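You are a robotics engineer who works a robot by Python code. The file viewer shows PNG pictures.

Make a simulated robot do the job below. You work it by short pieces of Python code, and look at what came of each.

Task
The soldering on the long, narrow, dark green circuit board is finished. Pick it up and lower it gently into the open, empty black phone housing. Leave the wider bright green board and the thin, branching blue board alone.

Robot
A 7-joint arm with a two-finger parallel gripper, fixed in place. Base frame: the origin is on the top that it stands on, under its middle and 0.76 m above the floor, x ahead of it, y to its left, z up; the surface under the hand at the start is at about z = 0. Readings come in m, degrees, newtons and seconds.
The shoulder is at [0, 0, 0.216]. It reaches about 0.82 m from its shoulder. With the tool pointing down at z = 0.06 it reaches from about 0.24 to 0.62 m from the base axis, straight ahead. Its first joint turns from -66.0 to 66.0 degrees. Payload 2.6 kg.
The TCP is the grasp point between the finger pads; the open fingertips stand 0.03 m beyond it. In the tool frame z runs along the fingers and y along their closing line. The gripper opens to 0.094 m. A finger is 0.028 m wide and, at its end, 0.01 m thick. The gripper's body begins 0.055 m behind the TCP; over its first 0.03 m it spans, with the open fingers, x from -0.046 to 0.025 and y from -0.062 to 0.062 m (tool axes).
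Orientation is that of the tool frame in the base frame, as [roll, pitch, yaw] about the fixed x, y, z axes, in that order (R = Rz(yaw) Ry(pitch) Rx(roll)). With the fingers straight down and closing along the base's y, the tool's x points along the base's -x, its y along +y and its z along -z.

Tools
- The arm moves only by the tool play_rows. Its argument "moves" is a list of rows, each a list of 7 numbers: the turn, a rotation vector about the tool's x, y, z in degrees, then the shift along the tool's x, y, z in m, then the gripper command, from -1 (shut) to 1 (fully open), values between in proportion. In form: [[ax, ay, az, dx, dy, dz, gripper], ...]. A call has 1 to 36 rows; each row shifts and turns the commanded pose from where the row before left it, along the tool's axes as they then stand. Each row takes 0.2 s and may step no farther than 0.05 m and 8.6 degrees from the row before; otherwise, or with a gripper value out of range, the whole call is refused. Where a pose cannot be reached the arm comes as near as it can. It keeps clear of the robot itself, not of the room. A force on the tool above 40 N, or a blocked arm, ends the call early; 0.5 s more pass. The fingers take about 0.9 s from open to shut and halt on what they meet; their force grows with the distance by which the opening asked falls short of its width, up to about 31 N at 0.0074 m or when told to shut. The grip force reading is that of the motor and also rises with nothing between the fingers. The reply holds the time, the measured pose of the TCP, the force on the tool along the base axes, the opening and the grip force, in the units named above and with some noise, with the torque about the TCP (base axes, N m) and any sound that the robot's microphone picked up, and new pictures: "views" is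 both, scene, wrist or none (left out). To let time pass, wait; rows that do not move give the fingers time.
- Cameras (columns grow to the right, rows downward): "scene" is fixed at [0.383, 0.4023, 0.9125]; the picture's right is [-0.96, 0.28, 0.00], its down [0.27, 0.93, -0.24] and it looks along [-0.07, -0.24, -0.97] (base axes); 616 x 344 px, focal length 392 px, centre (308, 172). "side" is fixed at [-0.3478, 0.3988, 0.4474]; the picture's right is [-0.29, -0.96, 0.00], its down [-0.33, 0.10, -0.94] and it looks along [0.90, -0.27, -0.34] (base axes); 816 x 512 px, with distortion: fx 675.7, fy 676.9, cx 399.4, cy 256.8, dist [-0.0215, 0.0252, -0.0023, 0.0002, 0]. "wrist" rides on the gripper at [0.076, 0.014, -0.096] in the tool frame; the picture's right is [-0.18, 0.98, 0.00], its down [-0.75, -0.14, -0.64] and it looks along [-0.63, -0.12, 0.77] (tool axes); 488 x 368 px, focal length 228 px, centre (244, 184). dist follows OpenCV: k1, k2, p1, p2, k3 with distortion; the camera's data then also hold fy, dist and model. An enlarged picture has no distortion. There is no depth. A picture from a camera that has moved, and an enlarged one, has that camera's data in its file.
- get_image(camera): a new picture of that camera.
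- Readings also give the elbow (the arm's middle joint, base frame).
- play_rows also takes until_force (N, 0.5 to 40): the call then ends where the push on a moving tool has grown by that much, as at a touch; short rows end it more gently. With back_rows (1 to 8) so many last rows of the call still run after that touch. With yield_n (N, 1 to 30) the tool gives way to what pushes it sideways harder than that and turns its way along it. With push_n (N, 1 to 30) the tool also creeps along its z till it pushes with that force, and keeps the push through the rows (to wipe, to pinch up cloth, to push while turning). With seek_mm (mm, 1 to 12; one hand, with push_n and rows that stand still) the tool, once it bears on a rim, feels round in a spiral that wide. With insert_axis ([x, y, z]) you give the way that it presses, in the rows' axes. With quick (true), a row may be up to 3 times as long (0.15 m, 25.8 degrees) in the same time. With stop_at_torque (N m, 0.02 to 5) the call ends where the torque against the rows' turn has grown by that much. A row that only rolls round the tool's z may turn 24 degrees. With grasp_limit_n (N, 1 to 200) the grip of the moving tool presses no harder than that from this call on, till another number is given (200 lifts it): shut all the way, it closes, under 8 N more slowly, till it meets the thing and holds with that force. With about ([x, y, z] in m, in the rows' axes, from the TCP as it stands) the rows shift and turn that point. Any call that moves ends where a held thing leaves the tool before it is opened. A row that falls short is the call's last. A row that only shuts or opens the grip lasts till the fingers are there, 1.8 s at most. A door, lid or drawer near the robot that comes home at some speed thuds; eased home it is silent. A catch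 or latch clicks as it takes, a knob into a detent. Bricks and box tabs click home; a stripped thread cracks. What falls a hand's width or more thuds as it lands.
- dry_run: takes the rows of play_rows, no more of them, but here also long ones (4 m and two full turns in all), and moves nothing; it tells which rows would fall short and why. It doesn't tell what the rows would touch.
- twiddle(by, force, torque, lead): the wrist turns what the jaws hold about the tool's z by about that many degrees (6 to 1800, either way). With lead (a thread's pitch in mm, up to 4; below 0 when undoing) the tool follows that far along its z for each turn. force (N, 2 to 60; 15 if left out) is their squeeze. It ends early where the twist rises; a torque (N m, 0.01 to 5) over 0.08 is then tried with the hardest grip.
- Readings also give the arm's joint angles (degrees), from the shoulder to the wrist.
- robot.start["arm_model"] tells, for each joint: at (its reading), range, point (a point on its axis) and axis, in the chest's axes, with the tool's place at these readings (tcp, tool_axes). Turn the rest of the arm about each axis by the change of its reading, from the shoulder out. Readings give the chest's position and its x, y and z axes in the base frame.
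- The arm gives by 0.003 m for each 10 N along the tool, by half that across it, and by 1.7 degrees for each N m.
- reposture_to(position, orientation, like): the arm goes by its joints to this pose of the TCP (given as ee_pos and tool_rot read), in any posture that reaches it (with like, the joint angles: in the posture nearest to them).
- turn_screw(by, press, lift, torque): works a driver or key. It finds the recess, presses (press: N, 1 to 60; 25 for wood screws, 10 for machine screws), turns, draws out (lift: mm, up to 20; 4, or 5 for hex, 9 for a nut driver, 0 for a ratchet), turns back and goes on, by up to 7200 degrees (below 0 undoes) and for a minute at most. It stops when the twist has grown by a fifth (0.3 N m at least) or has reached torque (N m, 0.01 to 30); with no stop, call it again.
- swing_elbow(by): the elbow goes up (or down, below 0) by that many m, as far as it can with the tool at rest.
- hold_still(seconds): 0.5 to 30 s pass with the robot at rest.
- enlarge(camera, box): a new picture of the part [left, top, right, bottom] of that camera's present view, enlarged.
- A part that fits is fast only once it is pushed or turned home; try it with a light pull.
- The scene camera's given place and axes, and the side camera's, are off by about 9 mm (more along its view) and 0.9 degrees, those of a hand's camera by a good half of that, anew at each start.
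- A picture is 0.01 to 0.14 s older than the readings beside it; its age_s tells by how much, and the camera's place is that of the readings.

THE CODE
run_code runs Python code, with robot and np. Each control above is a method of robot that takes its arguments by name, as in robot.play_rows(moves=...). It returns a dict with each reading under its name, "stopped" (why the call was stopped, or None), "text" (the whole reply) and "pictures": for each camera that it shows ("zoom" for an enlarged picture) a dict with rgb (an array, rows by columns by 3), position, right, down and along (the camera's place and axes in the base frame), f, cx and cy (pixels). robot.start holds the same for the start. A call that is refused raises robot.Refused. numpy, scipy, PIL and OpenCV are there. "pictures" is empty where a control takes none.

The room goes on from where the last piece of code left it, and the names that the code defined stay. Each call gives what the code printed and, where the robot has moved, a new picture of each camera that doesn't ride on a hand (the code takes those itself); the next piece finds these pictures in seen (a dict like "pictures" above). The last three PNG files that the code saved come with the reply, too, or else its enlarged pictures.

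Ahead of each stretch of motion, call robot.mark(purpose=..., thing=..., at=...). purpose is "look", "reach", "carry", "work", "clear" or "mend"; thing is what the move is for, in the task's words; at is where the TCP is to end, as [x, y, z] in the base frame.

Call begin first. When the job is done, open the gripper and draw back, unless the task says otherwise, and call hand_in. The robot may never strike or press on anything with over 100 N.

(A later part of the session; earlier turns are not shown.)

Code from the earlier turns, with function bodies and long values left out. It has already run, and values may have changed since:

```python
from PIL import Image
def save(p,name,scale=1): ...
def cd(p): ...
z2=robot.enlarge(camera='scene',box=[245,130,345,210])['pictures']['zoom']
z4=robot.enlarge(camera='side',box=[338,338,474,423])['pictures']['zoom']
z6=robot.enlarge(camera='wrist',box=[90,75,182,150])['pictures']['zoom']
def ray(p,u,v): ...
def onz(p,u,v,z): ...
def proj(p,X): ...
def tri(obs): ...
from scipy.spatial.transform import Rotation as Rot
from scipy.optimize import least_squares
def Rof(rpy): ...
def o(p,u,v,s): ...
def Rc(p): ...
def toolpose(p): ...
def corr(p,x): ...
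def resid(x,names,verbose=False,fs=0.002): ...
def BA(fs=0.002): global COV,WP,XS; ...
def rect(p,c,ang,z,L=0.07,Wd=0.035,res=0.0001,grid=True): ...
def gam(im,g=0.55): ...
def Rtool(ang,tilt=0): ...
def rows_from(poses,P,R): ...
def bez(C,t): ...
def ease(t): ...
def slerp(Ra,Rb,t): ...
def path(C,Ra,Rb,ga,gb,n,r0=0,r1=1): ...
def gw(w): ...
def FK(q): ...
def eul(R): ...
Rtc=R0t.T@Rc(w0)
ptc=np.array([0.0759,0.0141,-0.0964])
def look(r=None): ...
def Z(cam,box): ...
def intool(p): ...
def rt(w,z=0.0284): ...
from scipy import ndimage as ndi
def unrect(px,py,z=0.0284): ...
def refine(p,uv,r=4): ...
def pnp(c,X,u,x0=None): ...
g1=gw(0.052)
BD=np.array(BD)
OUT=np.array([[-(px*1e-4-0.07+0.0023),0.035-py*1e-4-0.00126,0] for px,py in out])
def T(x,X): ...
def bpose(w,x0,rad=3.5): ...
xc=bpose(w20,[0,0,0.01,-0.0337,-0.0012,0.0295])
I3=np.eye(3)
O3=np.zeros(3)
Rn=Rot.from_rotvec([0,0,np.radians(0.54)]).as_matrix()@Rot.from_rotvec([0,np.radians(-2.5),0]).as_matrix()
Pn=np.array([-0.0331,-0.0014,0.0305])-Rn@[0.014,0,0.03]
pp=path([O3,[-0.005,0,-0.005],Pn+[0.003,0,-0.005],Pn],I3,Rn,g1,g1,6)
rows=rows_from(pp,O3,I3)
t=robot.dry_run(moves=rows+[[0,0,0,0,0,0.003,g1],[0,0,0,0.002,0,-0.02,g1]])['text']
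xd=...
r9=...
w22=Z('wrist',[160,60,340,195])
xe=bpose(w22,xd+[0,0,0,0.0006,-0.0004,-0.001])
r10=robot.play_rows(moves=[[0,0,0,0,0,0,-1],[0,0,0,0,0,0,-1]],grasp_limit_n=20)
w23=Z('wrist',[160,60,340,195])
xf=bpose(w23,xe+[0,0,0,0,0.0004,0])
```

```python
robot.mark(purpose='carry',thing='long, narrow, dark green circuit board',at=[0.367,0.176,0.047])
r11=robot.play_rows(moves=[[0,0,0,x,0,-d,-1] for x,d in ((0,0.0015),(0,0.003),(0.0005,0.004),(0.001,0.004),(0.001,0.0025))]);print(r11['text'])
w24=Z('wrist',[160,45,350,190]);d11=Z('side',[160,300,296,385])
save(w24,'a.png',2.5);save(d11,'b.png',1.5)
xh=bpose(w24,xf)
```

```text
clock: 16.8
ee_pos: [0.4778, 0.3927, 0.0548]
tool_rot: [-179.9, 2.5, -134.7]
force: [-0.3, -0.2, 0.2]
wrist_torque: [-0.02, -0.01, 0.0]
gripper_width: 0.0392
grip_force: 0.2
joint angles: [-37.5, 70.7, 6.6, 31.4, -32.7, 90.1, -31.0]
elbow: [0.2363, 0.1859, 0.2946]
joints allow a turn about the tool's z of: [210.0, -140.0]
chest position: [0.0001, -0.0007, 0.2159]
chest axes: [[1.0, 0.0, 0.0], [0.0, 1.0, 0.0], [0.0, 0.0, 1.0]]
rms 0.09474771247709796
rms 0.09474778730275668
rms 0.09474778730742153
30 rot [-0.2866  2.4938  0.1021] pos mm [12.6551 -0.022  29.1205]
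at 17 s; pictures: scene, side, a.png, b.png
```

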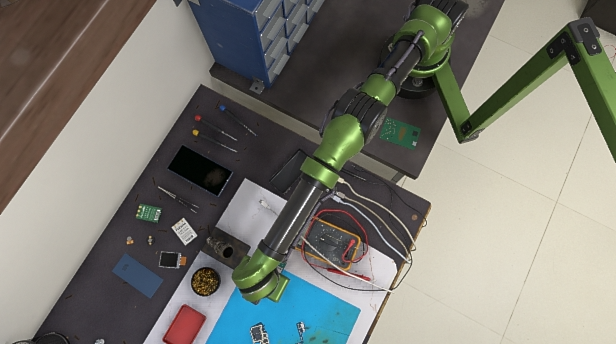

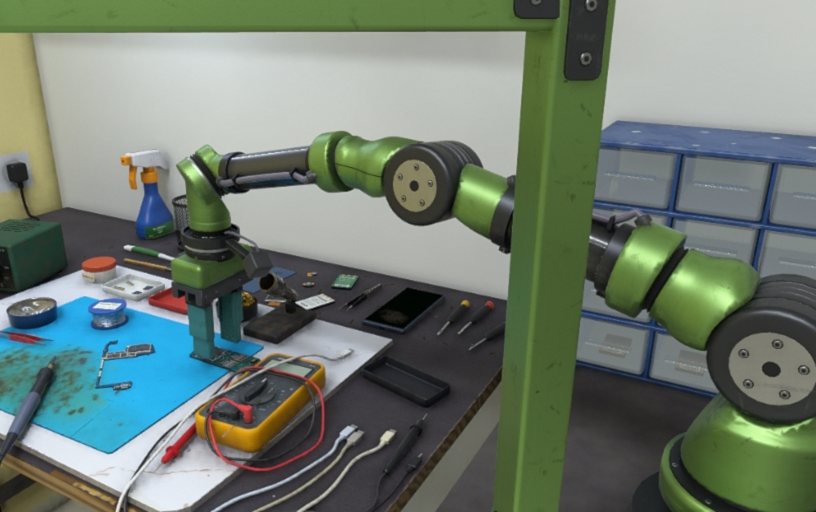

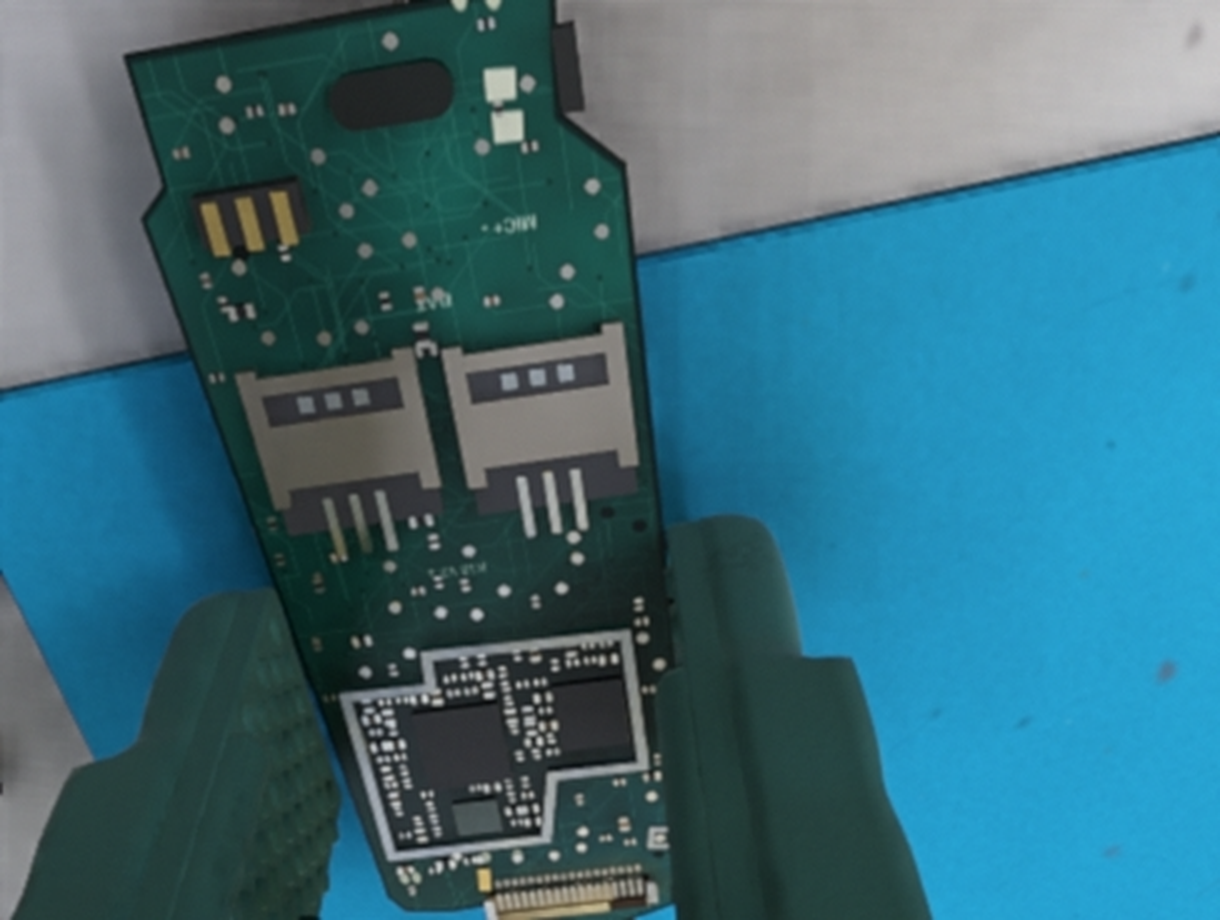

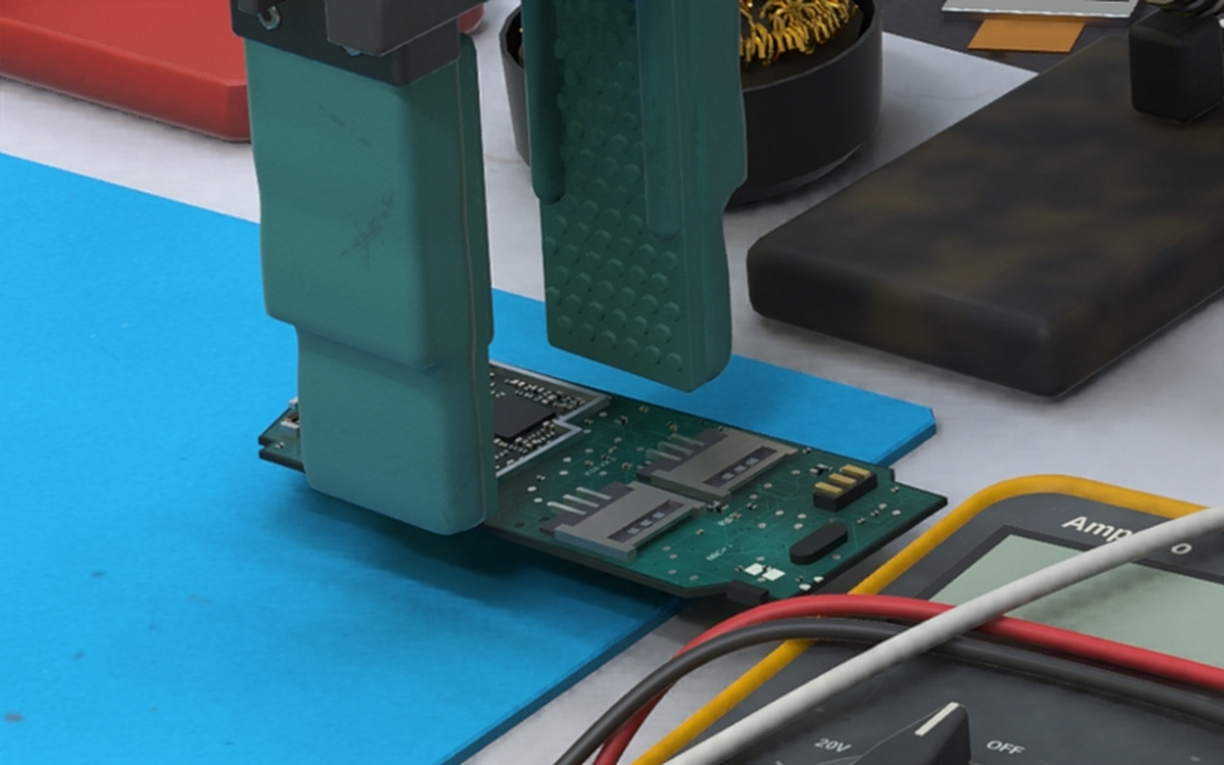

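```python
r12=robot.hold_still(seconds=0.5);print(r12['text'])
w25=Z('wrist',[160,45,350,190])
xi=bpose(w25,xh)
```

```text
clock: 19.3
ee_pos: [0.4778, 0.3927, 0.0546]
tool_rot: [180.0, 2.5, -134.5]
force: [0.3, -0.1, -0.6]
mean force: [0.07, 0.02, -0.4]
wrist_torque: [-0.02, 0.0, 0.01]
gripper_width: 0.0007
grip_force: 0.0
joint angles: [-37.5, 70.8, 6.5, 31.4, -32.7, 90.1, -31.0]
elbow: [0.2363, 0.1859, 0.2946]
chest position: [0.0001, -0.0007, 0.2159]
chest axes: [[1.0, 0.0, 0.0], [0.0, 1.0, 0.0], [0.0, 0.0, 1.0]]
rms 3.0279984925396737
rms 4.0194366942304644e-14
rms 2.278371283127453e-11
3 rot [-2.4523  6.2055  3.6868] pos mm [13.6386 -0.8399 25.9266]
at 19 s; pictures: scene, side, 089_zoom.png
```

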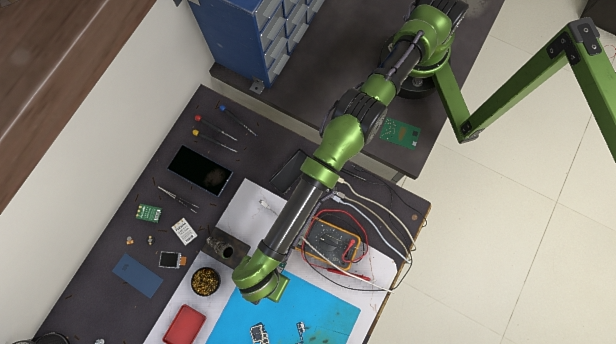

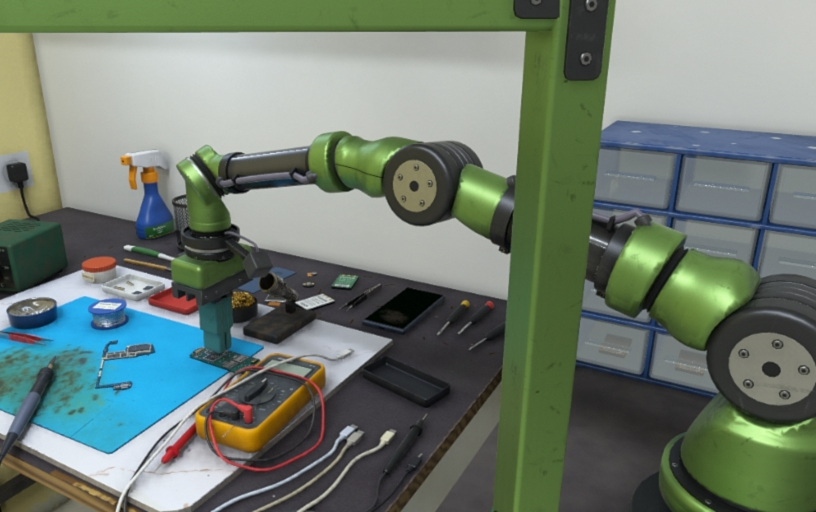

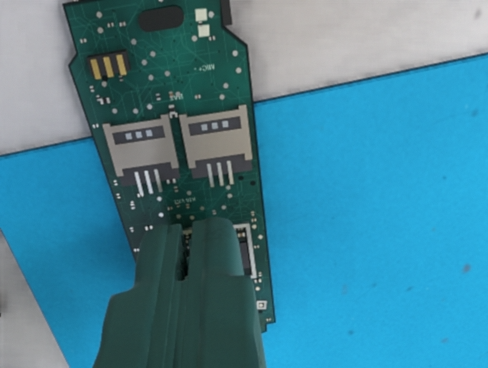

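```python
c=corr(intool(w25),XS)
x0=pnp(c,OUT[[14,12,2,3]],[(63,3),(70,68),(247,45),(274,321)],xh+[0,0,0,0,0,0.014]);print(np.degrees(x0[:3]),x0[3:])
xi=bpose(w25,x0)
d12=Z('side',[160,300,296,385]);save(d12,'b.png',1.5)
d13=Z('side',[190,325,390,450]);save(d13,'c.png',1.5)
s3=Z('scene',[210,175,380,300]);save(s3,'a.png',2)
```

```text
rms 1.2361937403289158
[2.0772 3.0673 0.4294] [ 0.0135 -0.0002  0.0429]
rms 0.07397288203461934
rms 0.07397285868639393
rms 0.07397285868639286
21 rot [-0.2887  2.5372  0.1482] pos mm [13.7238 -0.0591 42.9954]
at 19 s; pictures: b.png, c.png, a.png
```

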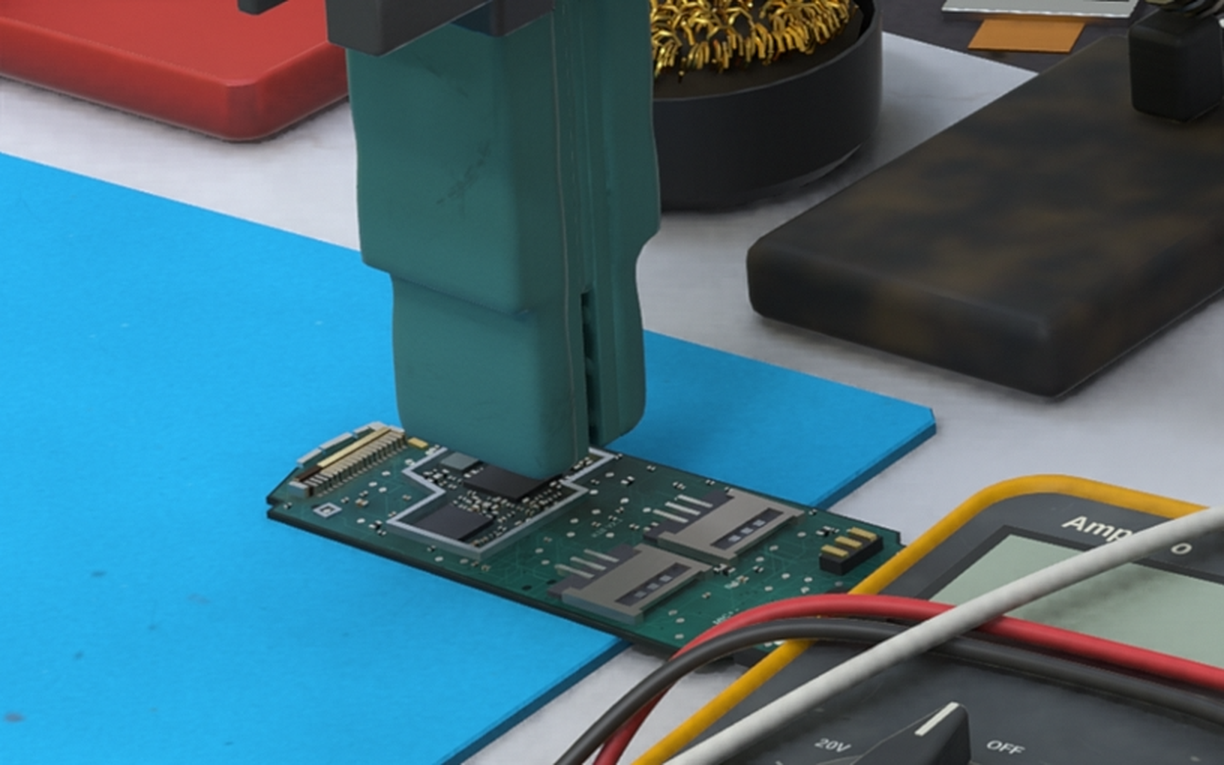

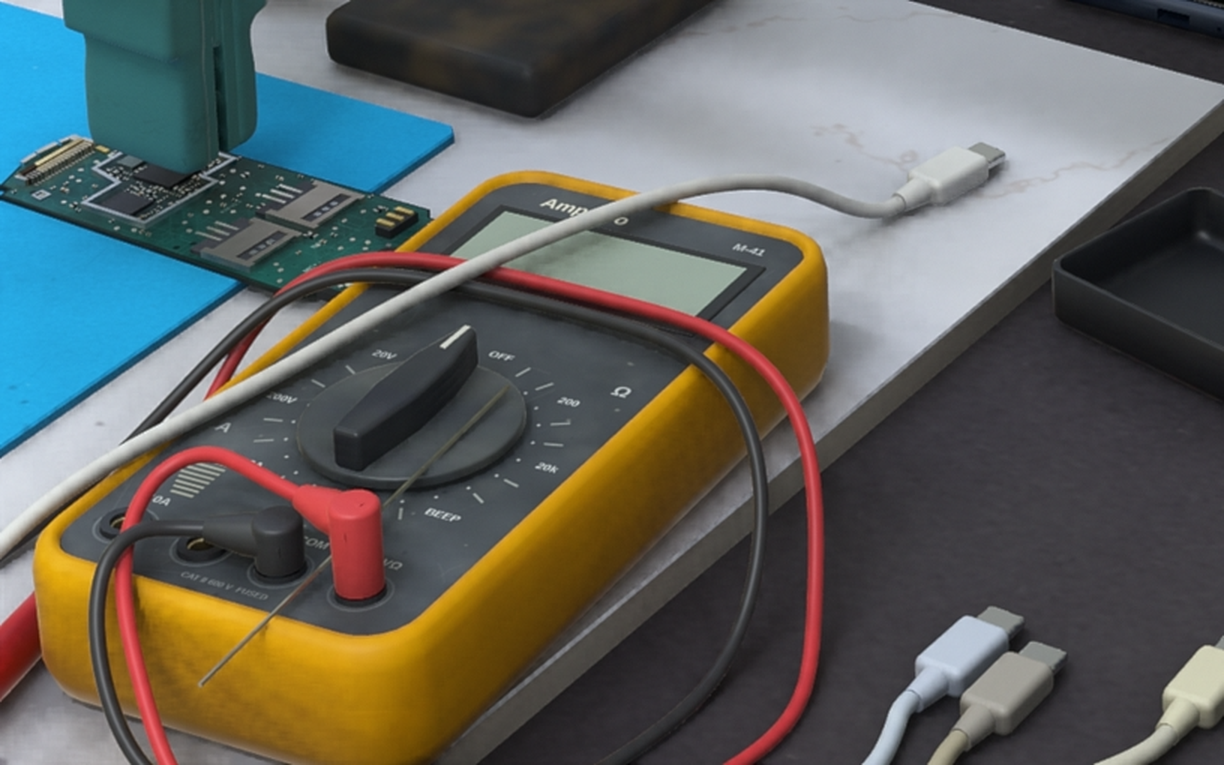

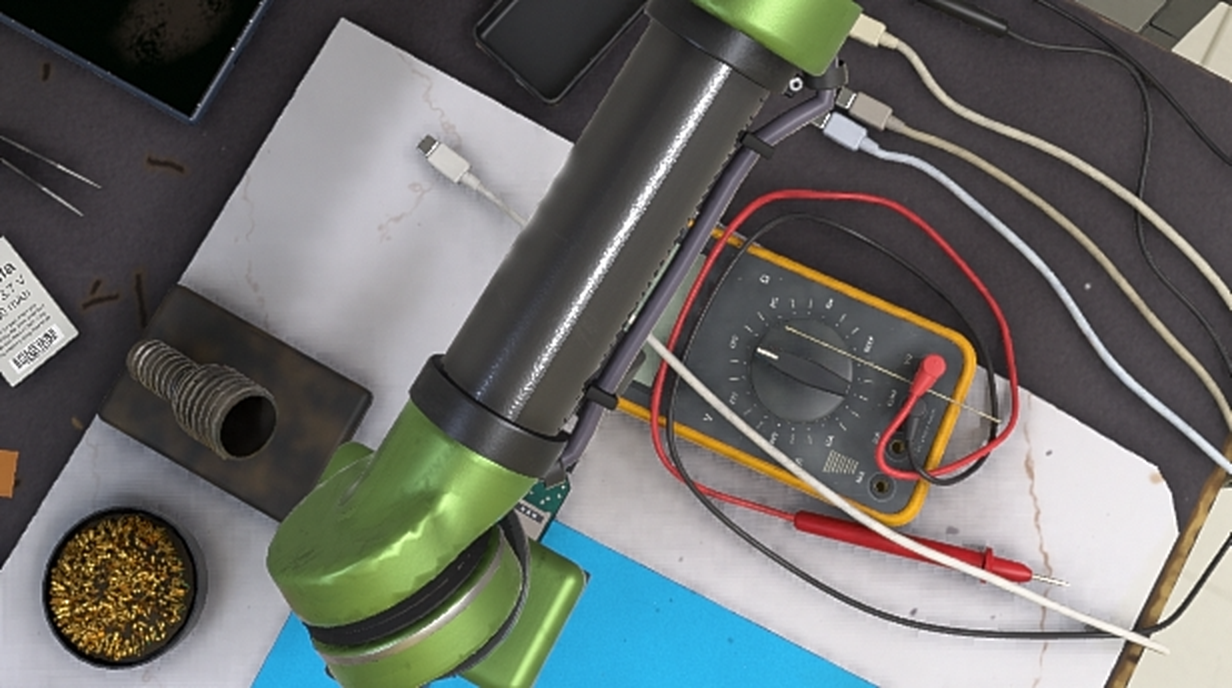

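```python
g2=gw(0.049)
robot.mark(purpose='mend',thing='long, narrow, dark green circuit board',at=[0.4775,0.3925,0.041])
rows=[[0,0,0,0,0,0,g2]]+[[0,0,0,0.0019*k,-0.0004*k,d,g2] for k,d in ((.2,.002),(.4,.004),(.3,.004),(.1,.0025),(0,.0013),(0,.0007),(0,.0005),(0,0),(0,0))]
r13=robot.play_rows(moves=rows,grasp_limit_n=200);print(r13['text'])
w26=Z('wrist',[160,45,350,190]);save(w26,'a.png',2.5)
def bsearch(w,x0,rng=0.003):
    c=corr(intool(w),XS);g=np.asarray(w['rgb'])[...,0].astype(float);g=ndi.gaussian_filter(g,1.5)-ndi.gaussian_filter(g,4);best=(-1e9,None)
    for dx in np.arange(-rng,rng,0.0003):
        for dy in np.arange(-rng,rng,0.0003):
            x=np.array(x0)+[0,0,0,dx,dy,0];D=T(x,BD)-c['position']
            u=c['cx']+c['f']*(D@c['right'])/(D@c['along'])-.5;v=c['cy']+c['f']*(D@c['down'])/(D@c['along'])-.5
            s=ndi.map_coordinates(g,[v,u],order=1).sum()
            if s>best[0]: best=(s,x)
    return bpose(w,best[1])
xj=bsearch(w26,xf)
```

```text
clock: 22.1
ee_pos: [0.4779, 0.3909, 0.0396]
tool_rot: [180.0, 2.4, -134.7]
force: [-2.3, 0.0, 3.1]
mean force: [-1.63, -0.09, 2.21]
wrist_torque: [-0.08, 0.07, 0.0]
gripper_width: 0.0487
grip_force: 0.0
joint angles: [-37.3, 71.1, 6.8, 33.4, -32.0, 87.3, -29.7]
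elbow: [0.2369, 0.186, 0.2895]
joints allow a turn about the tool's z of: [210.0, -150.0]
chest position: [0.0001, -0.0007, 0.2159]
chest axes: [[1.0, 0.0, 0.0], [0.0, 1.0, 0.0], [0.0, 0.0, 1.0]]
rms 0.07608637739549924
rms 0.07608674286338904
rms 0.07608674287476772
29 rot [-0.3111  2.4031  0.0943] pos mm [11.3428  0.0187 29.148 ]
at 22 s; pictures: scene, side, a.png
```

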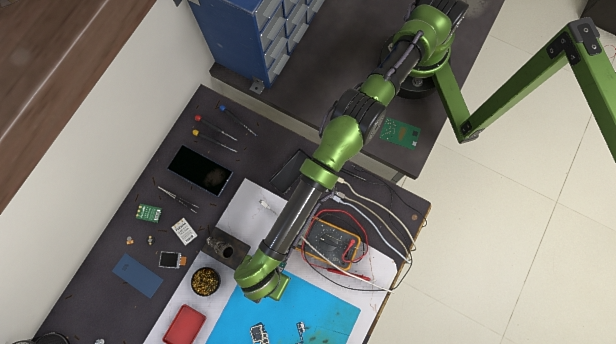

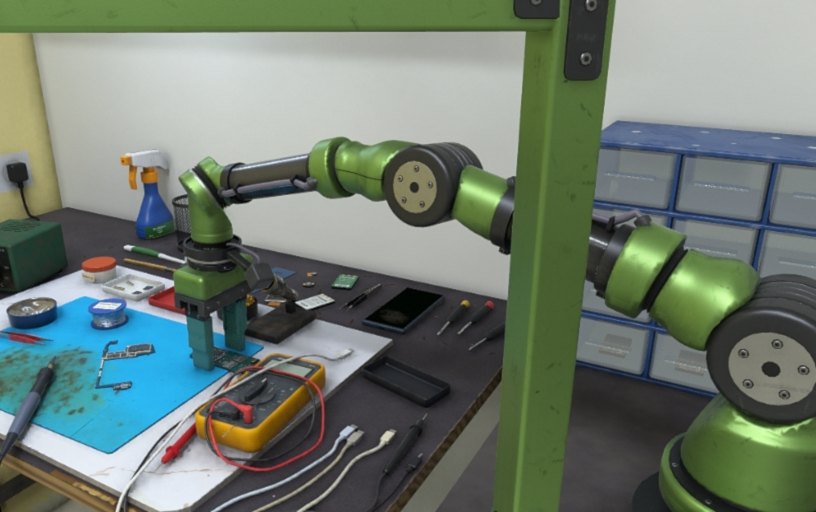

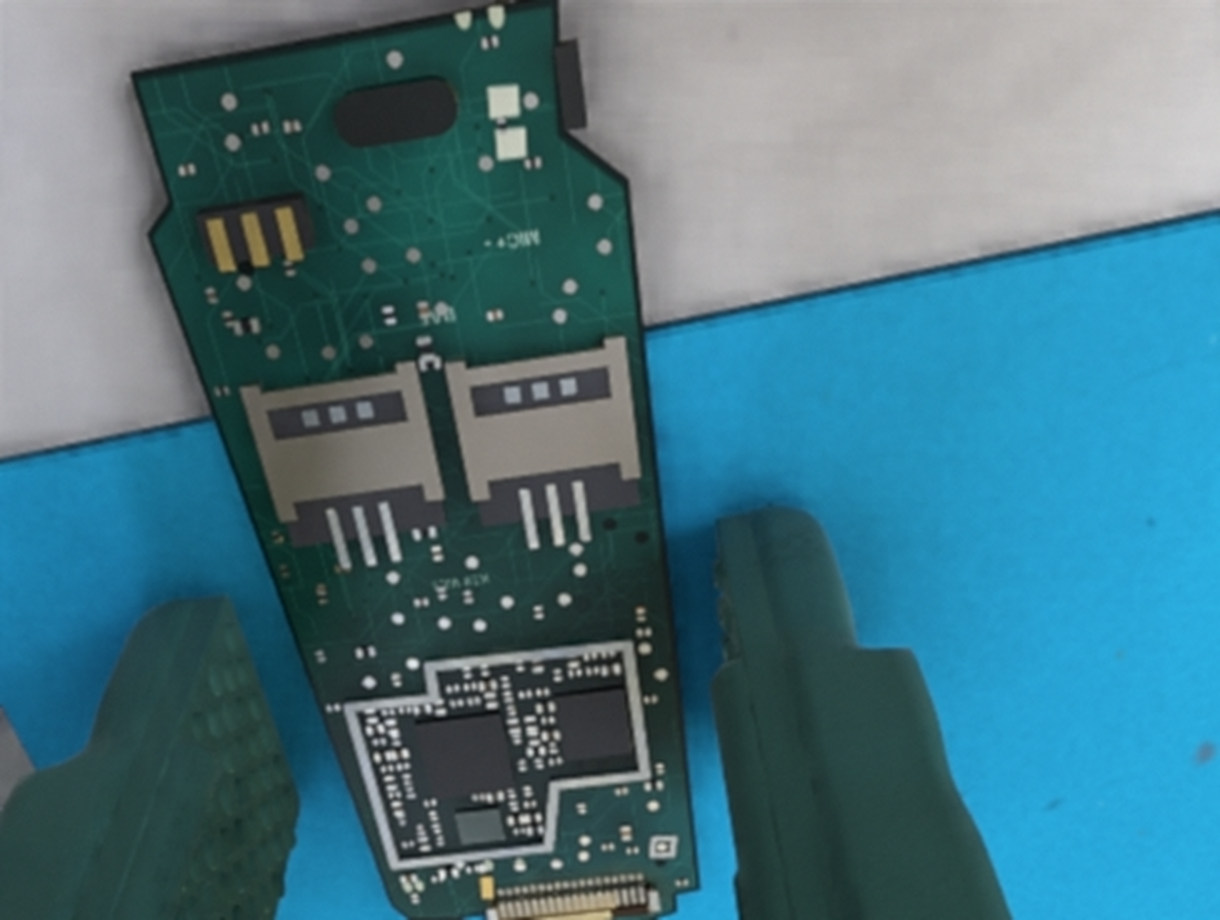

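```python
gg=gw(0.035)
r14=robot.play_rows(moves=[[0,0,0,0,0,0,gw(0.0415)],[0,0,0,0,0,0,gg],[0,0,0,0,0,0,gg]]);print(r14['text'])
w27=Z('wrist',[160,45,350,190]);xk=bsearch(w27,xj)
```

```text
clock: 23.5
ee_pos: [0.4783, 0.3905, 0.0397]
tool_rot: [179.8, 2.6, -134.7]
force: [0.2, 0.2, 3.3]
mean force: [-0.34, -0.06, 2.73]
wrist_torque: [-0.06, 0.01, 0.03]
gripper_width: 0.0391
grip_force: 15.4
joint angles: [-37.1, 70.8, 7.0, 34.0, -31.8, 86.6, -29.4]
elbow: [0.2406, 0.1841, 0.2927]
joints allow a turn about the tool's z of: [210.0, -150.0]
chest position: [0.0001, -0.0007, 0.2159]
chest axes: [[1.0, 0.0, 0.0], [0.0, 1.0, 0.0], [0.0, 0.0, 1.0]]
rms 0.09613374706658899
rms 0.09613365854628639
rms 0.09613365854333245
30 rot [-0.2205  2.6169  0.4358] pos mm [11.7082  0.054  29.1435]
at 24 s; pictures: scene, side, 098_zoom.png
```

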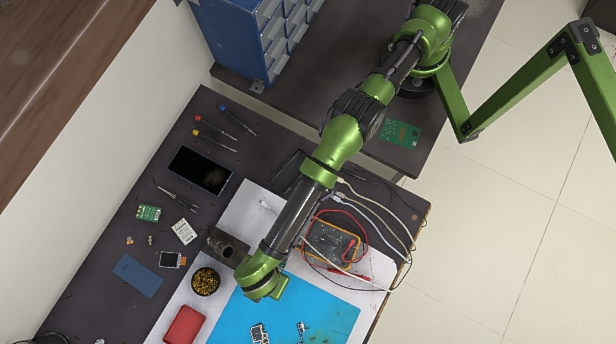

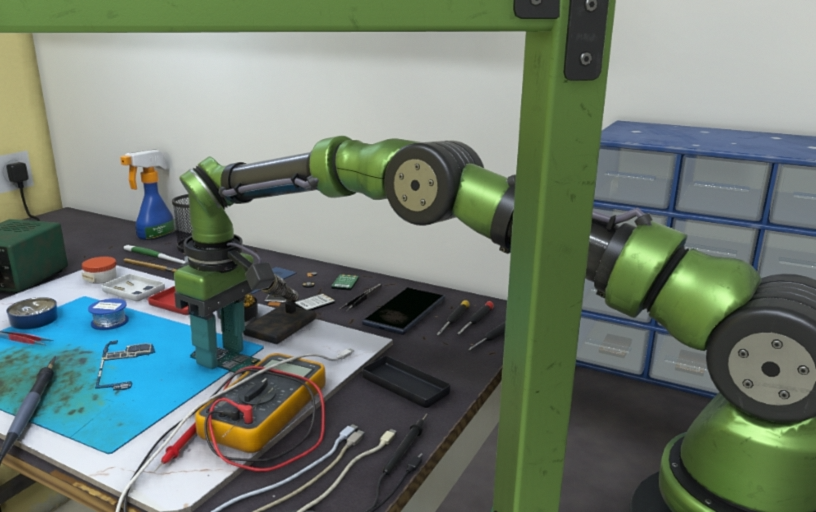

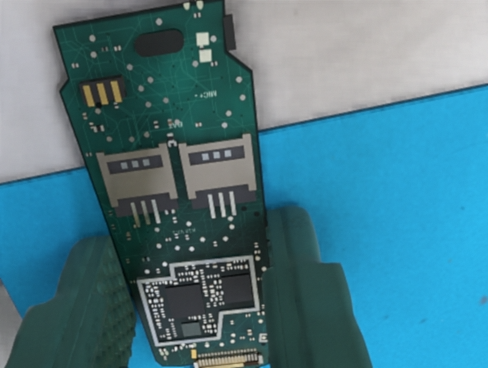

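```python
robot.mark(purpose='carry',thing='long, narrow, dark green circuit board',at=[0.367,0.176,0.047])
r15=robot.play_rows(moves=[[0,0,0,x,0,-d,gg] for x,d in ((0,0.0015),(0,0.003),(0,0.004),(0,0.003),(0,0.0015))]);print(r15['text'])
r16=robot.hold_still(seconds=1.5);print(r16['text'])
w28=Z('wrist',[160,45,350,190]);xl=bsearch(w28,xk)
cz2,cz4,cz6=[corr(p,XS) for p in (z2,z4,z6)]
HC=np.array([tri(ob)[0] for ob in ([(cz2,779/2,267/2),(cz4,532,369),(cz6,255/2,80/2)],[(cz2,655/2,158/2),(cz4,673,275),(cz6,118/2,275/2)],[(cz2,515/2,550/2),(cz4,146,181),(cz6,836/2,562/2)],[(cz2,392/2,440/2),(cz4,291,107)])])
print(HC,HC.mean(0));d=HC[2]+HC[3]-HC[0]-HC[1];print(np.degrees(np.arctan2(d[1],d[0])))
cs,cdd=corr(s3,XS),corr(d13,XS)
print('cable x',tri([(cs,668/2,360/2),(cdd,475/1.5,268/1.5)]),'knob',tri([(cs,767/2,353/2),(cdd,456/1.5,338/1.5)]),'plug',tri([(cs,468/2,180/2),(cdd,908/1.5,195/1.5)]))
```

```text
clock: 24.8
ee_pos: [0.4776, 0.3917, 0.0526]
tool_rot: [179.8, 2.6, -134.7]
force: [0.4, -0.2, 0.0]
wrist_torque: [0.0, -0.02, -0.01]
gripper_width: 0.039
grip_force: 14.8
joint angles: [-37.2, 70.0, 6.8, 33.4, -32.1, 88.5, -30.3]
elbow: [0.2365, 0.1848, 0.2953]
joints allow a turn about the tool's z of: [210.0, -140.0]
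chest position: [0.0001, -0.0007, 0.2159]
chest axes: [[1.0, 0.0, 0.0], [0.0, 1.0, 0.0], [0.0, 0.0, 1.0]]
clock: 26.3
ee_pos: [0.4776, 0.3917, 0.0525]
tool_rot: [179.7, 2.6, -134.7]
force: [-0.1, -0.1, -0.1]
mean force: [-0.07, 0.15, -0.23]
wrist_torque: [0.01, 0.0, 0.0]
gripper_width: 0.039
grip_force: 15.4
joint angles: [-37.3, 70.0, 6.8, 33.3, -32.1, 88.5, -30.3]
elbow: [0.2365, 0.1848, 0.2953]
chest position: [0.0001, -0.0007, 0.2159]
chest axes: [[1.0, 0.0, 0.0], [0.0, 1.0, 0.0], [0.0, 0.0, 1.0]]
rms 0.0901271367849949
rms 0.09012710203837329
rms 0.09012710203813586
29 rot [-0.288   2.596   0.4162] pos mm [11.7729  0.0202 29.1261]
[[0.3052 0.1651 0.0134]
 [0.3289 0.1266 0.0139]
 [0.3958 0.2206 0.0137]
 [0.4192 0.182  0.0132]] [0.3623 0.1736 0.0136]
31.530104759347523
cable x (array([0.3793, 0.3388, 0.0406]), [0.0008, 0.0008]) knob (array([0.3415, 0.3469, 0.0478]), [0.0, 0.0]) plug (array([0.4377, 0.2417, 0.0109]), [0.0004, 0.0004])
at 26 s; pictures: scene, side, 102_zoom.png
```

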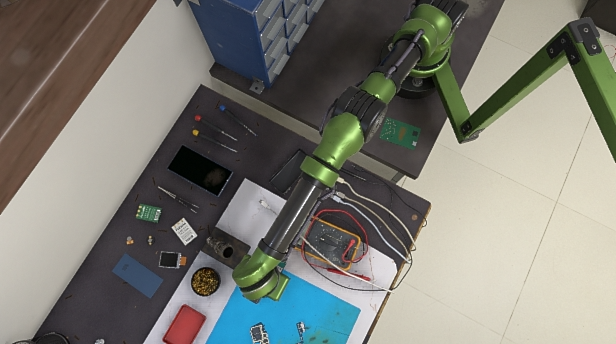

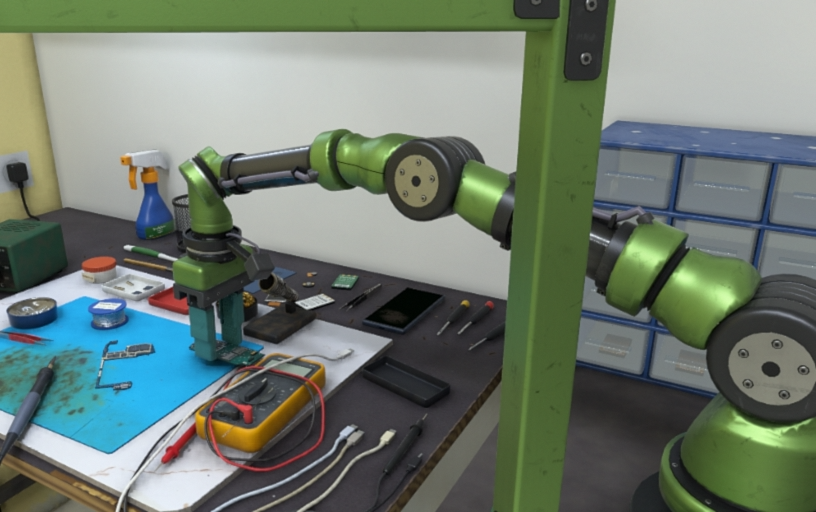

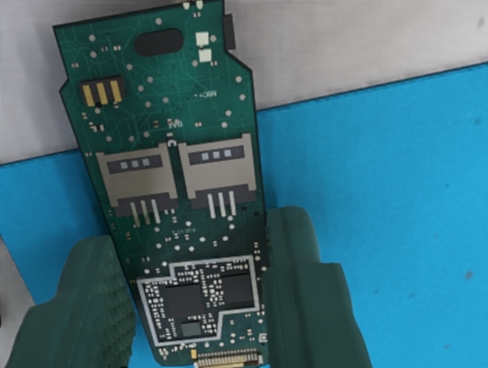

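```python
hc=np.array([0.3623,0.1736,0]);ha=31.55
uh=np.array([np.cos(np.radians(ha)),np.sin(np.radians(ha)),0]);vh=np.array([-uh[1],uh[0],0])
print(OUT.min(0),OUT.max(0))
al=15.0
Rb=Rtool(ha,-al)                      # board axes in the base frame
NE=np.array([OUT[:,0].max(),0,0.0016])  # bottom edge of near end
Pb_=hc+(-0.0537+0.0019)*uh+[0,0,0.0016]-Rb@NE
Rtb=Rot.from_rotvec(xl[:3]+np.radians([0.25,0,0])).as_matrix()
Rf=Rb@Rtb.T;Pf=Pb_-Rf@xl[3:];print(Pf,eul(Rf),'pad corner',Pf+Rf@[0.014,0,0.0307])
Ph=Pf+[0,0,0.018]
Pa=np.array(r16['ee_pos']);Ra=Rof([179.85,2.55,-134.7])
pp=path([Pa,[0.473,0.386,0.125],[Ph[0]+0.012,Ph[1]+0.02,0.125],Ph],Ra,Rf,gg,gg,20,0.2,0.95)
for P,R,g in pp:
    X=P+T(xl,OUT+[0,0,.0016])@R.T;print(P,'near end',X[[0,14]].mean(0),'minz',X[:,2].min().round(4))
rows=rows_from(pp,Pa,Ra)
print(robot.dry_run(moves=rows+rows_from([(Pf,Rf,gg)],Ph,Rf))['text'])
```

```text
[-0.0533 -0.0206  0.    ] [0.0501 0.0206 0.    ]
[0.3611 0.1729 0.0474] [-179.8392   17.5955 -148.0126] pad corner [0.3577 0.1707 0.0139]
[0.4774 0.3915 0.0545] near end [0.4348 0.3486 0.0234] minz 0.0231
[0.4767 0.3903 0.0603] near end [0.434  0.3475 0.0291] minz 0.0288
[0.4747 0.3869 0.0686] near end [0.4321 0.344  0.0374] minz 0.0372
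[0.4709 0.38   0.078 ] near end [0.4283 0.3371 0.0468] minz 0.0466
[0.4653 0.3695 0.0868] near end [0.4226 0.3269 0.0554] minz 0.0553
[0.4582 0.3561 0.0943] near end [0.4154 0.314  0.0624] minz 0.0623
[0.4499 0.3405 0.1002] near end [0.4069 0.2993 0.0674] minz 0.0673
[0.4409 0.3233 0.1045] near end [0.3977 0.2831 0.0706] minz 0.0706
[0.4313 0.3051 0.1073] near end [0.3879 0.2662 0.0721] minz 0.0721
[0.4214 0.2864 0.1085] near end [0.378  0.249  0.0719] minz 0.0719
[0.4116 0.2676 0.1083] near end [0.368  0.2318 0.0702] minz 0.0702
[0.4019 0.2493 0.1066] near end [0.3584 0.2151 0.0671] minz 0.0671
[0.3928 0.2319 0.1035] near end [0.3493 0.1993 0.0626] minz 0.0626
[0.3843 0.2159 0.0991] near end [0.341  0.1849 0.0568] minz 0.0568
[0.3768 0.2018 0.0934] near end [0.3336 0.1722 0.05  ] minz 0.05
[0.3706 0.1902 0.0867] near end [0.3276 0.1618 0.0423] minz 0.0422
[0.3659 0.1816 0.0793] near end [0.3231 0.1541 0.0342] minz 0.0341
[0.3629 0.1762 0.0724] near end [0.3202 0.1494 0.0268] minz 0.0267
[0.3615 0.1736 0.0673] near end [0.3188 0.147  0.0215] minz 0.0214
[0.3611 0.1729 0.0654] near end [0.3184 0.1463 0.0196] minz 0.0195
every row is in reach
at 26 s; pictures: scene, side
```

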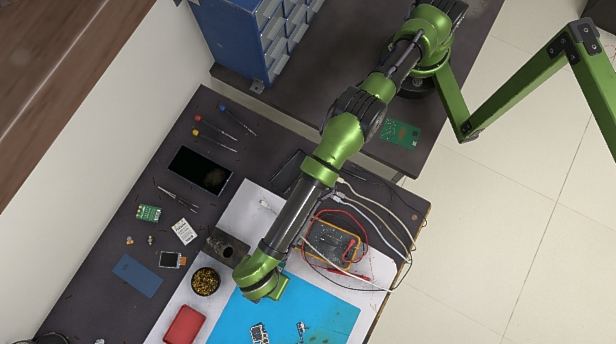

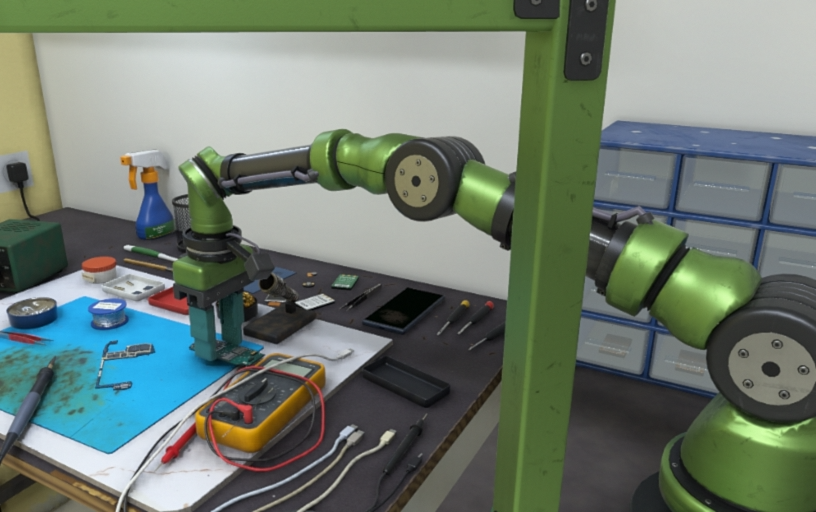

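```python
robot.mark(purpose='carry',thing='long, narrow, dark green circuit board',at=[float(v) for v in Pf])
r17=robot.play_rows(moves=rows,views='wrist');print(r17['text'])
w29,P7,R7=look(r17)
w30=Z('wrist',[135,25,375,205]);w31=Z('wrist',[160,45,350,190]);d14=Z('side',[338,325,474,410])
save(w30,'a.png',2.5);save(d14,'b.png',1.5);save(w29,'c.png',2)
xm=bsearch(w31,xl)
```

```text
clock: 30.8
ee_pos: [0.3623, 0.1717, 0.0656]
tool_rot: [-179.8, 17.4, -147.7]
force: [-0.8, 0.7, -0.4]
wrist_torque: [0.0, -0.01, 0.03]
gripper_width: 0.039
grip_force: 15.1
joint angles: [-16.8, 21.8, 8.7, 123.3, -8.6, 20.8, -10.1]
elbow: [0.1336, 0.0445, 0.4949]
joints allow a turn about the tool's z of: [230.0, -210.0]
chest position: [0.0001, -0.0007, 0.2159]
chest axes: [[1.0, 0.0, 0.0], [0.0, 1.0, 0.0], [0.0, 0.0, 1.0]]
true [0.36   0.1721 0.065 ] [-179.7923   17.3009 -147.7247]
rms 0.09627561183986058
rms 0.09627561938620313
rms 0.0962756193993419
30 rot [-0.2942  2.5502  0.4156] pos mm [11.7704  0.0165 29.1976]
at 31 s; pictures: scene, side, a.png, b.png, c.png
```

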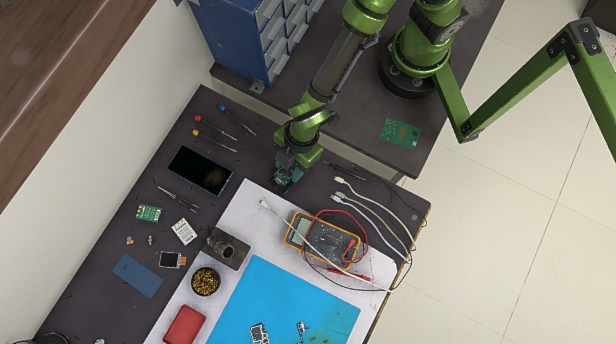

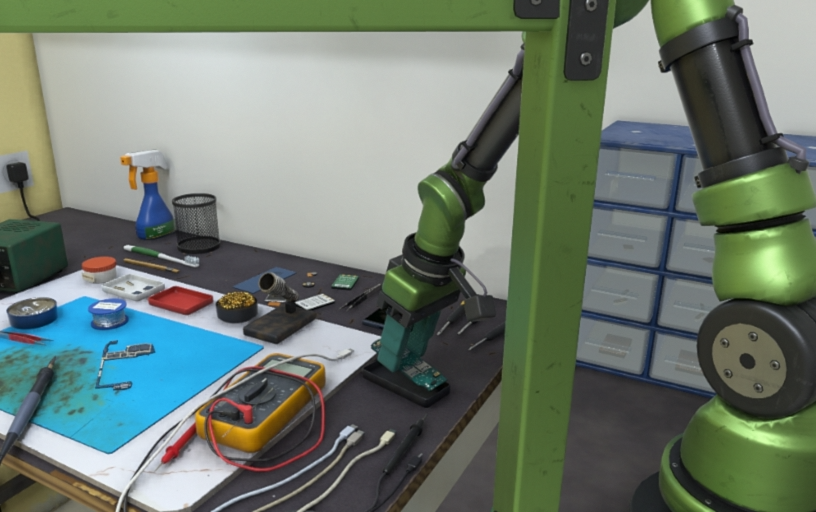

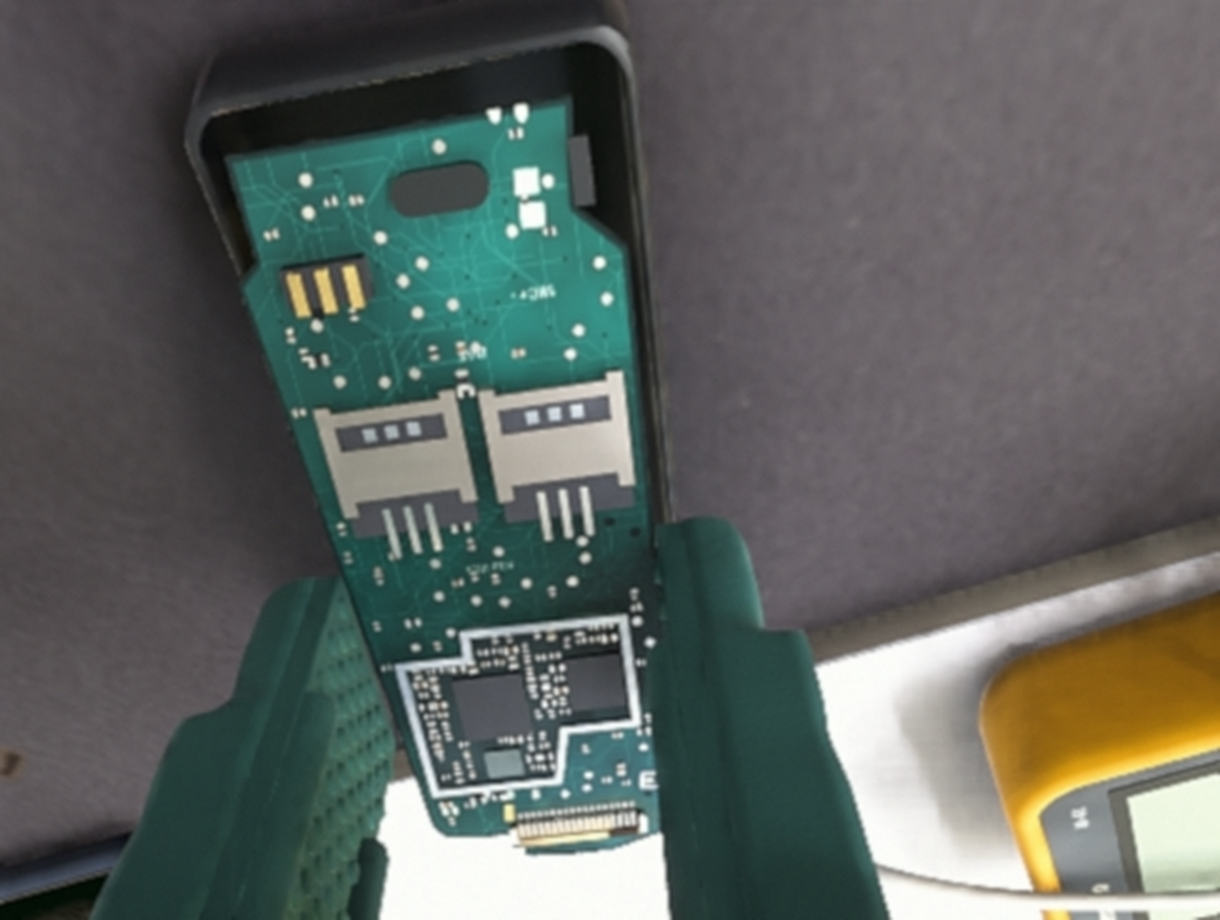

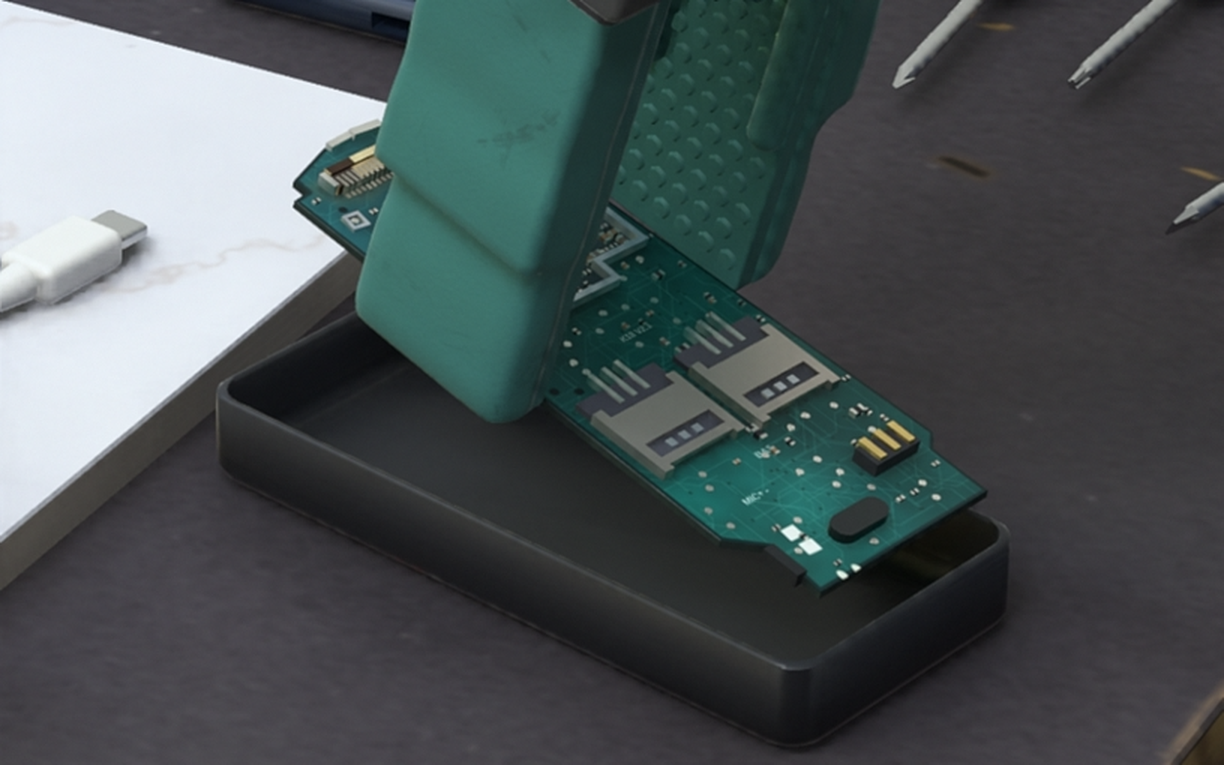

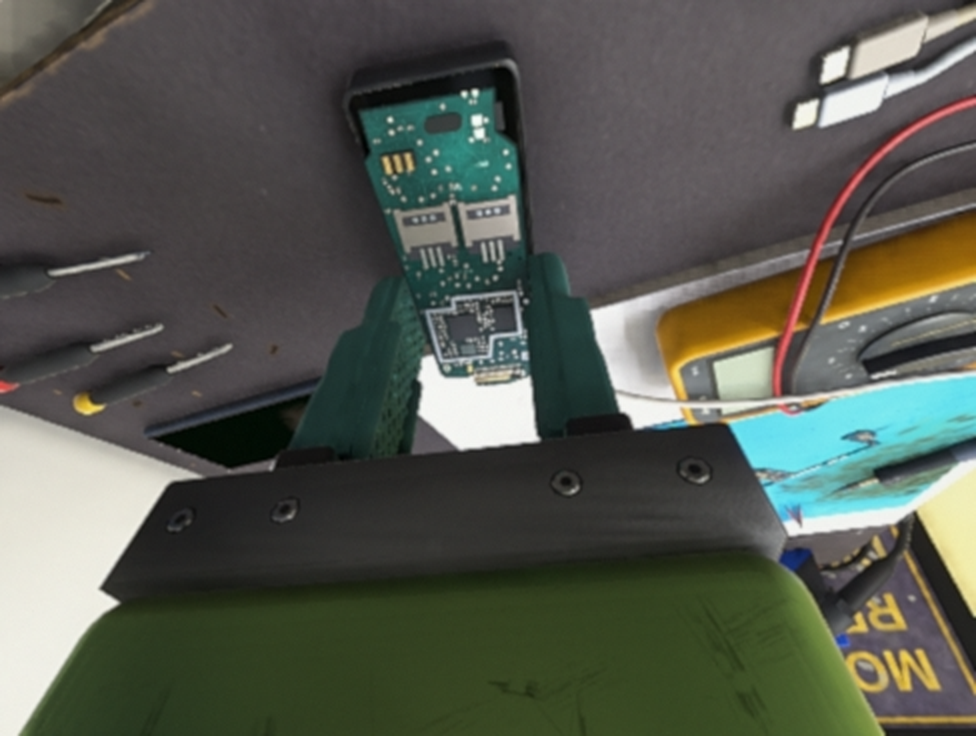

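```python
cside=corr(d14,XS)
man={0:(731,525),1:(709,511),4:(873,541),27:(921,483),28:(936,497)}
P7e=np.array(r17['ee_pos']);R7e=Rof(r17['tool_rot'])
Pm=(P7+P7e)/2;Rm=slerp(R7,R7e,.5)
for i in (0,1,4,27,28): print(i,proj(cside,Pm+Rm@T(xm,BD[i]))*1.5)
def sidedots(d,P,R,x):
    c=corr(d,XS);g=np.asarray(d['rgb'])[...,0].astype(float);g=ndi.gaussian_filter(g,1.2)-ndi.gaussian_filter(g,3.5)
    U=np.array([proj(c,P+R@T(x,p)) for p in BD])
    sc=[(ndi.map_coordinates(g,[U[:,1]+b-.5,U[:,0]+a-.5],order=1).clip(-20,30).sum(),a,b) for a in range(-16,17) for b in range(-16,17)]
    _,a,b=max(sc);ob=[]
    for p,u in zip(BD,U+[a,b]):
        with np.errstate(all='ignore'):
            try: v=refine(d,u,3)
            except Exception: continue
        if np.linalg.norm(v-u)<1.8 and g[int(v[1]),int(v[0])]>12: ob.append((p,v))
    print('shift',a,b,len(ob));return ob
def solve(P,R,x,d,sob,wob,edges=()):
    cs_=corr(d,XS)
    def f(y,vb_=False):
        R2=Rot.from_rotvec(y[:3]).as_matrix()@R;P2=P+y[3:]
        r=list(y[:3]/np.radians(.15))+list(y[3:]/.001)
        for p,v in sob: r+=list((proj(cs_,P2+R2@T(x,p))-v)/1.5)
        for w,u,v,X in wob:
            e=proj(corr(intool(w),XS),R2.T@(X-P2))-[u,v];r+=list(e/1.0)
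            if vb_: print('pt',e)
        for w,u,v,ax,val in edges:
            o_,d_=ray(corr(intool(w),XS),u,v);o_=P2+R2@o_;d_=R2@d_;X=o_+d_*(0.0136-o_[2])/d_[2];e=(X-hc)@ax-val;r.append(e/0.0003)
            if vb_: print('edge',round(e*1e3,2))
        return np.array(r)
    s=least_squares(f,np.zeros(6),x_scale=1e-3,loss='soft_l1');f(s.x,True);print(np.degrees(s.x[:3]),s.x[3:]*1e3)
    return P+s.x[3:],Rot.from_rotvec(s.x[:3]).as_matrix()@R
def report(P,R,x):
    for n,p in {'near+':OUT[0],'near-':OUT[14],'sh+':OUT[2],'sh-':OUT[12],'far+':OUT[3],'far-':OUT[11],'tip':OUT[7]}.items():
        X=P+R@T(x,p+[0,0,.0016])-hc;print(n,np.array([X@uh,X@vh,X[2]])*1e3)
    for sy in (1,-1):
        X=P+R@[0.014,sy*0.023,0.0307]-hc;print('pad',np.array([X@uh,X@vh,X[2]])*1e3)
def atpose(w,P,R):
    q=dict(w);q['position']=P+R@ptc;q['R']=R@Rtc;q['right'],q['down'],q['along']=q['R'].T;return q
def over(p):
    im=gam(rect(p,hc,ha,0.0136),0.7)
    for y in (123,577): im[y,163:1237:5]=[255,255,0]
    for x in (163,1237): im[123:577:5,x]=[255,255,0]
    return im
sob=sidedots(d14,Pm,Rm,xm)
wob=[o(w29,43,199,2)+(WP['m1'],),o(w29,123,275,2)+(WP['m2'],),o(w29,221,311,2)+(WP['m3'],),o(w30,10,764,2.5)+(WP['m7'],),o(w29,263,191,2)+(WP['m10'],)]
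Ps,Rs=solve(Pm,Rm,xm,d14,sob,wob);report(Ps,Rs,xm)
Image.fromarray(over(atpose(w30,Ps,Rs))).save('a.png');Image.fromarray(over(d14)).save('b.png');Image.fromarray(over(z2)).save('c.png')
```

```text
0 [712.0688 513.959 ]
1 [734.3757 529.2656]
4 [877.8875 545.0102]
27 [939.1581 501.4966]
28 [925.4128 487.2242]
shift -2 -3 24
pt [ 0.336  -0.3165]
pt [ 0.3932 -0.3355]
pt [-0.0912  0.2352]
pt [-0.039   0.2544]
pt [ 0.7876 -0.1023]
[0.0253 0.002  0.0335] [0.0522 0.4703 0.6413]
near+ [-52.0476  16.0741  20.3162]
near- [-52.0053 -18.326   20.1296]
sh+ [-38.1517  19.8548  24.0121]
sh- [-40.383  -21.3585  23.1851]
far+ [41.0399 18.2147 44.9413]
far- [ 38.1064 -19.3026  43.9499]
tip [47.8461 -1.5459 46.6273]
pad [-6.0639 22.3604 32.3848]
pad [ -5.4937 -23.6359  32.5229]
at 31 s; pictures: a.png, b.png, c.png
```

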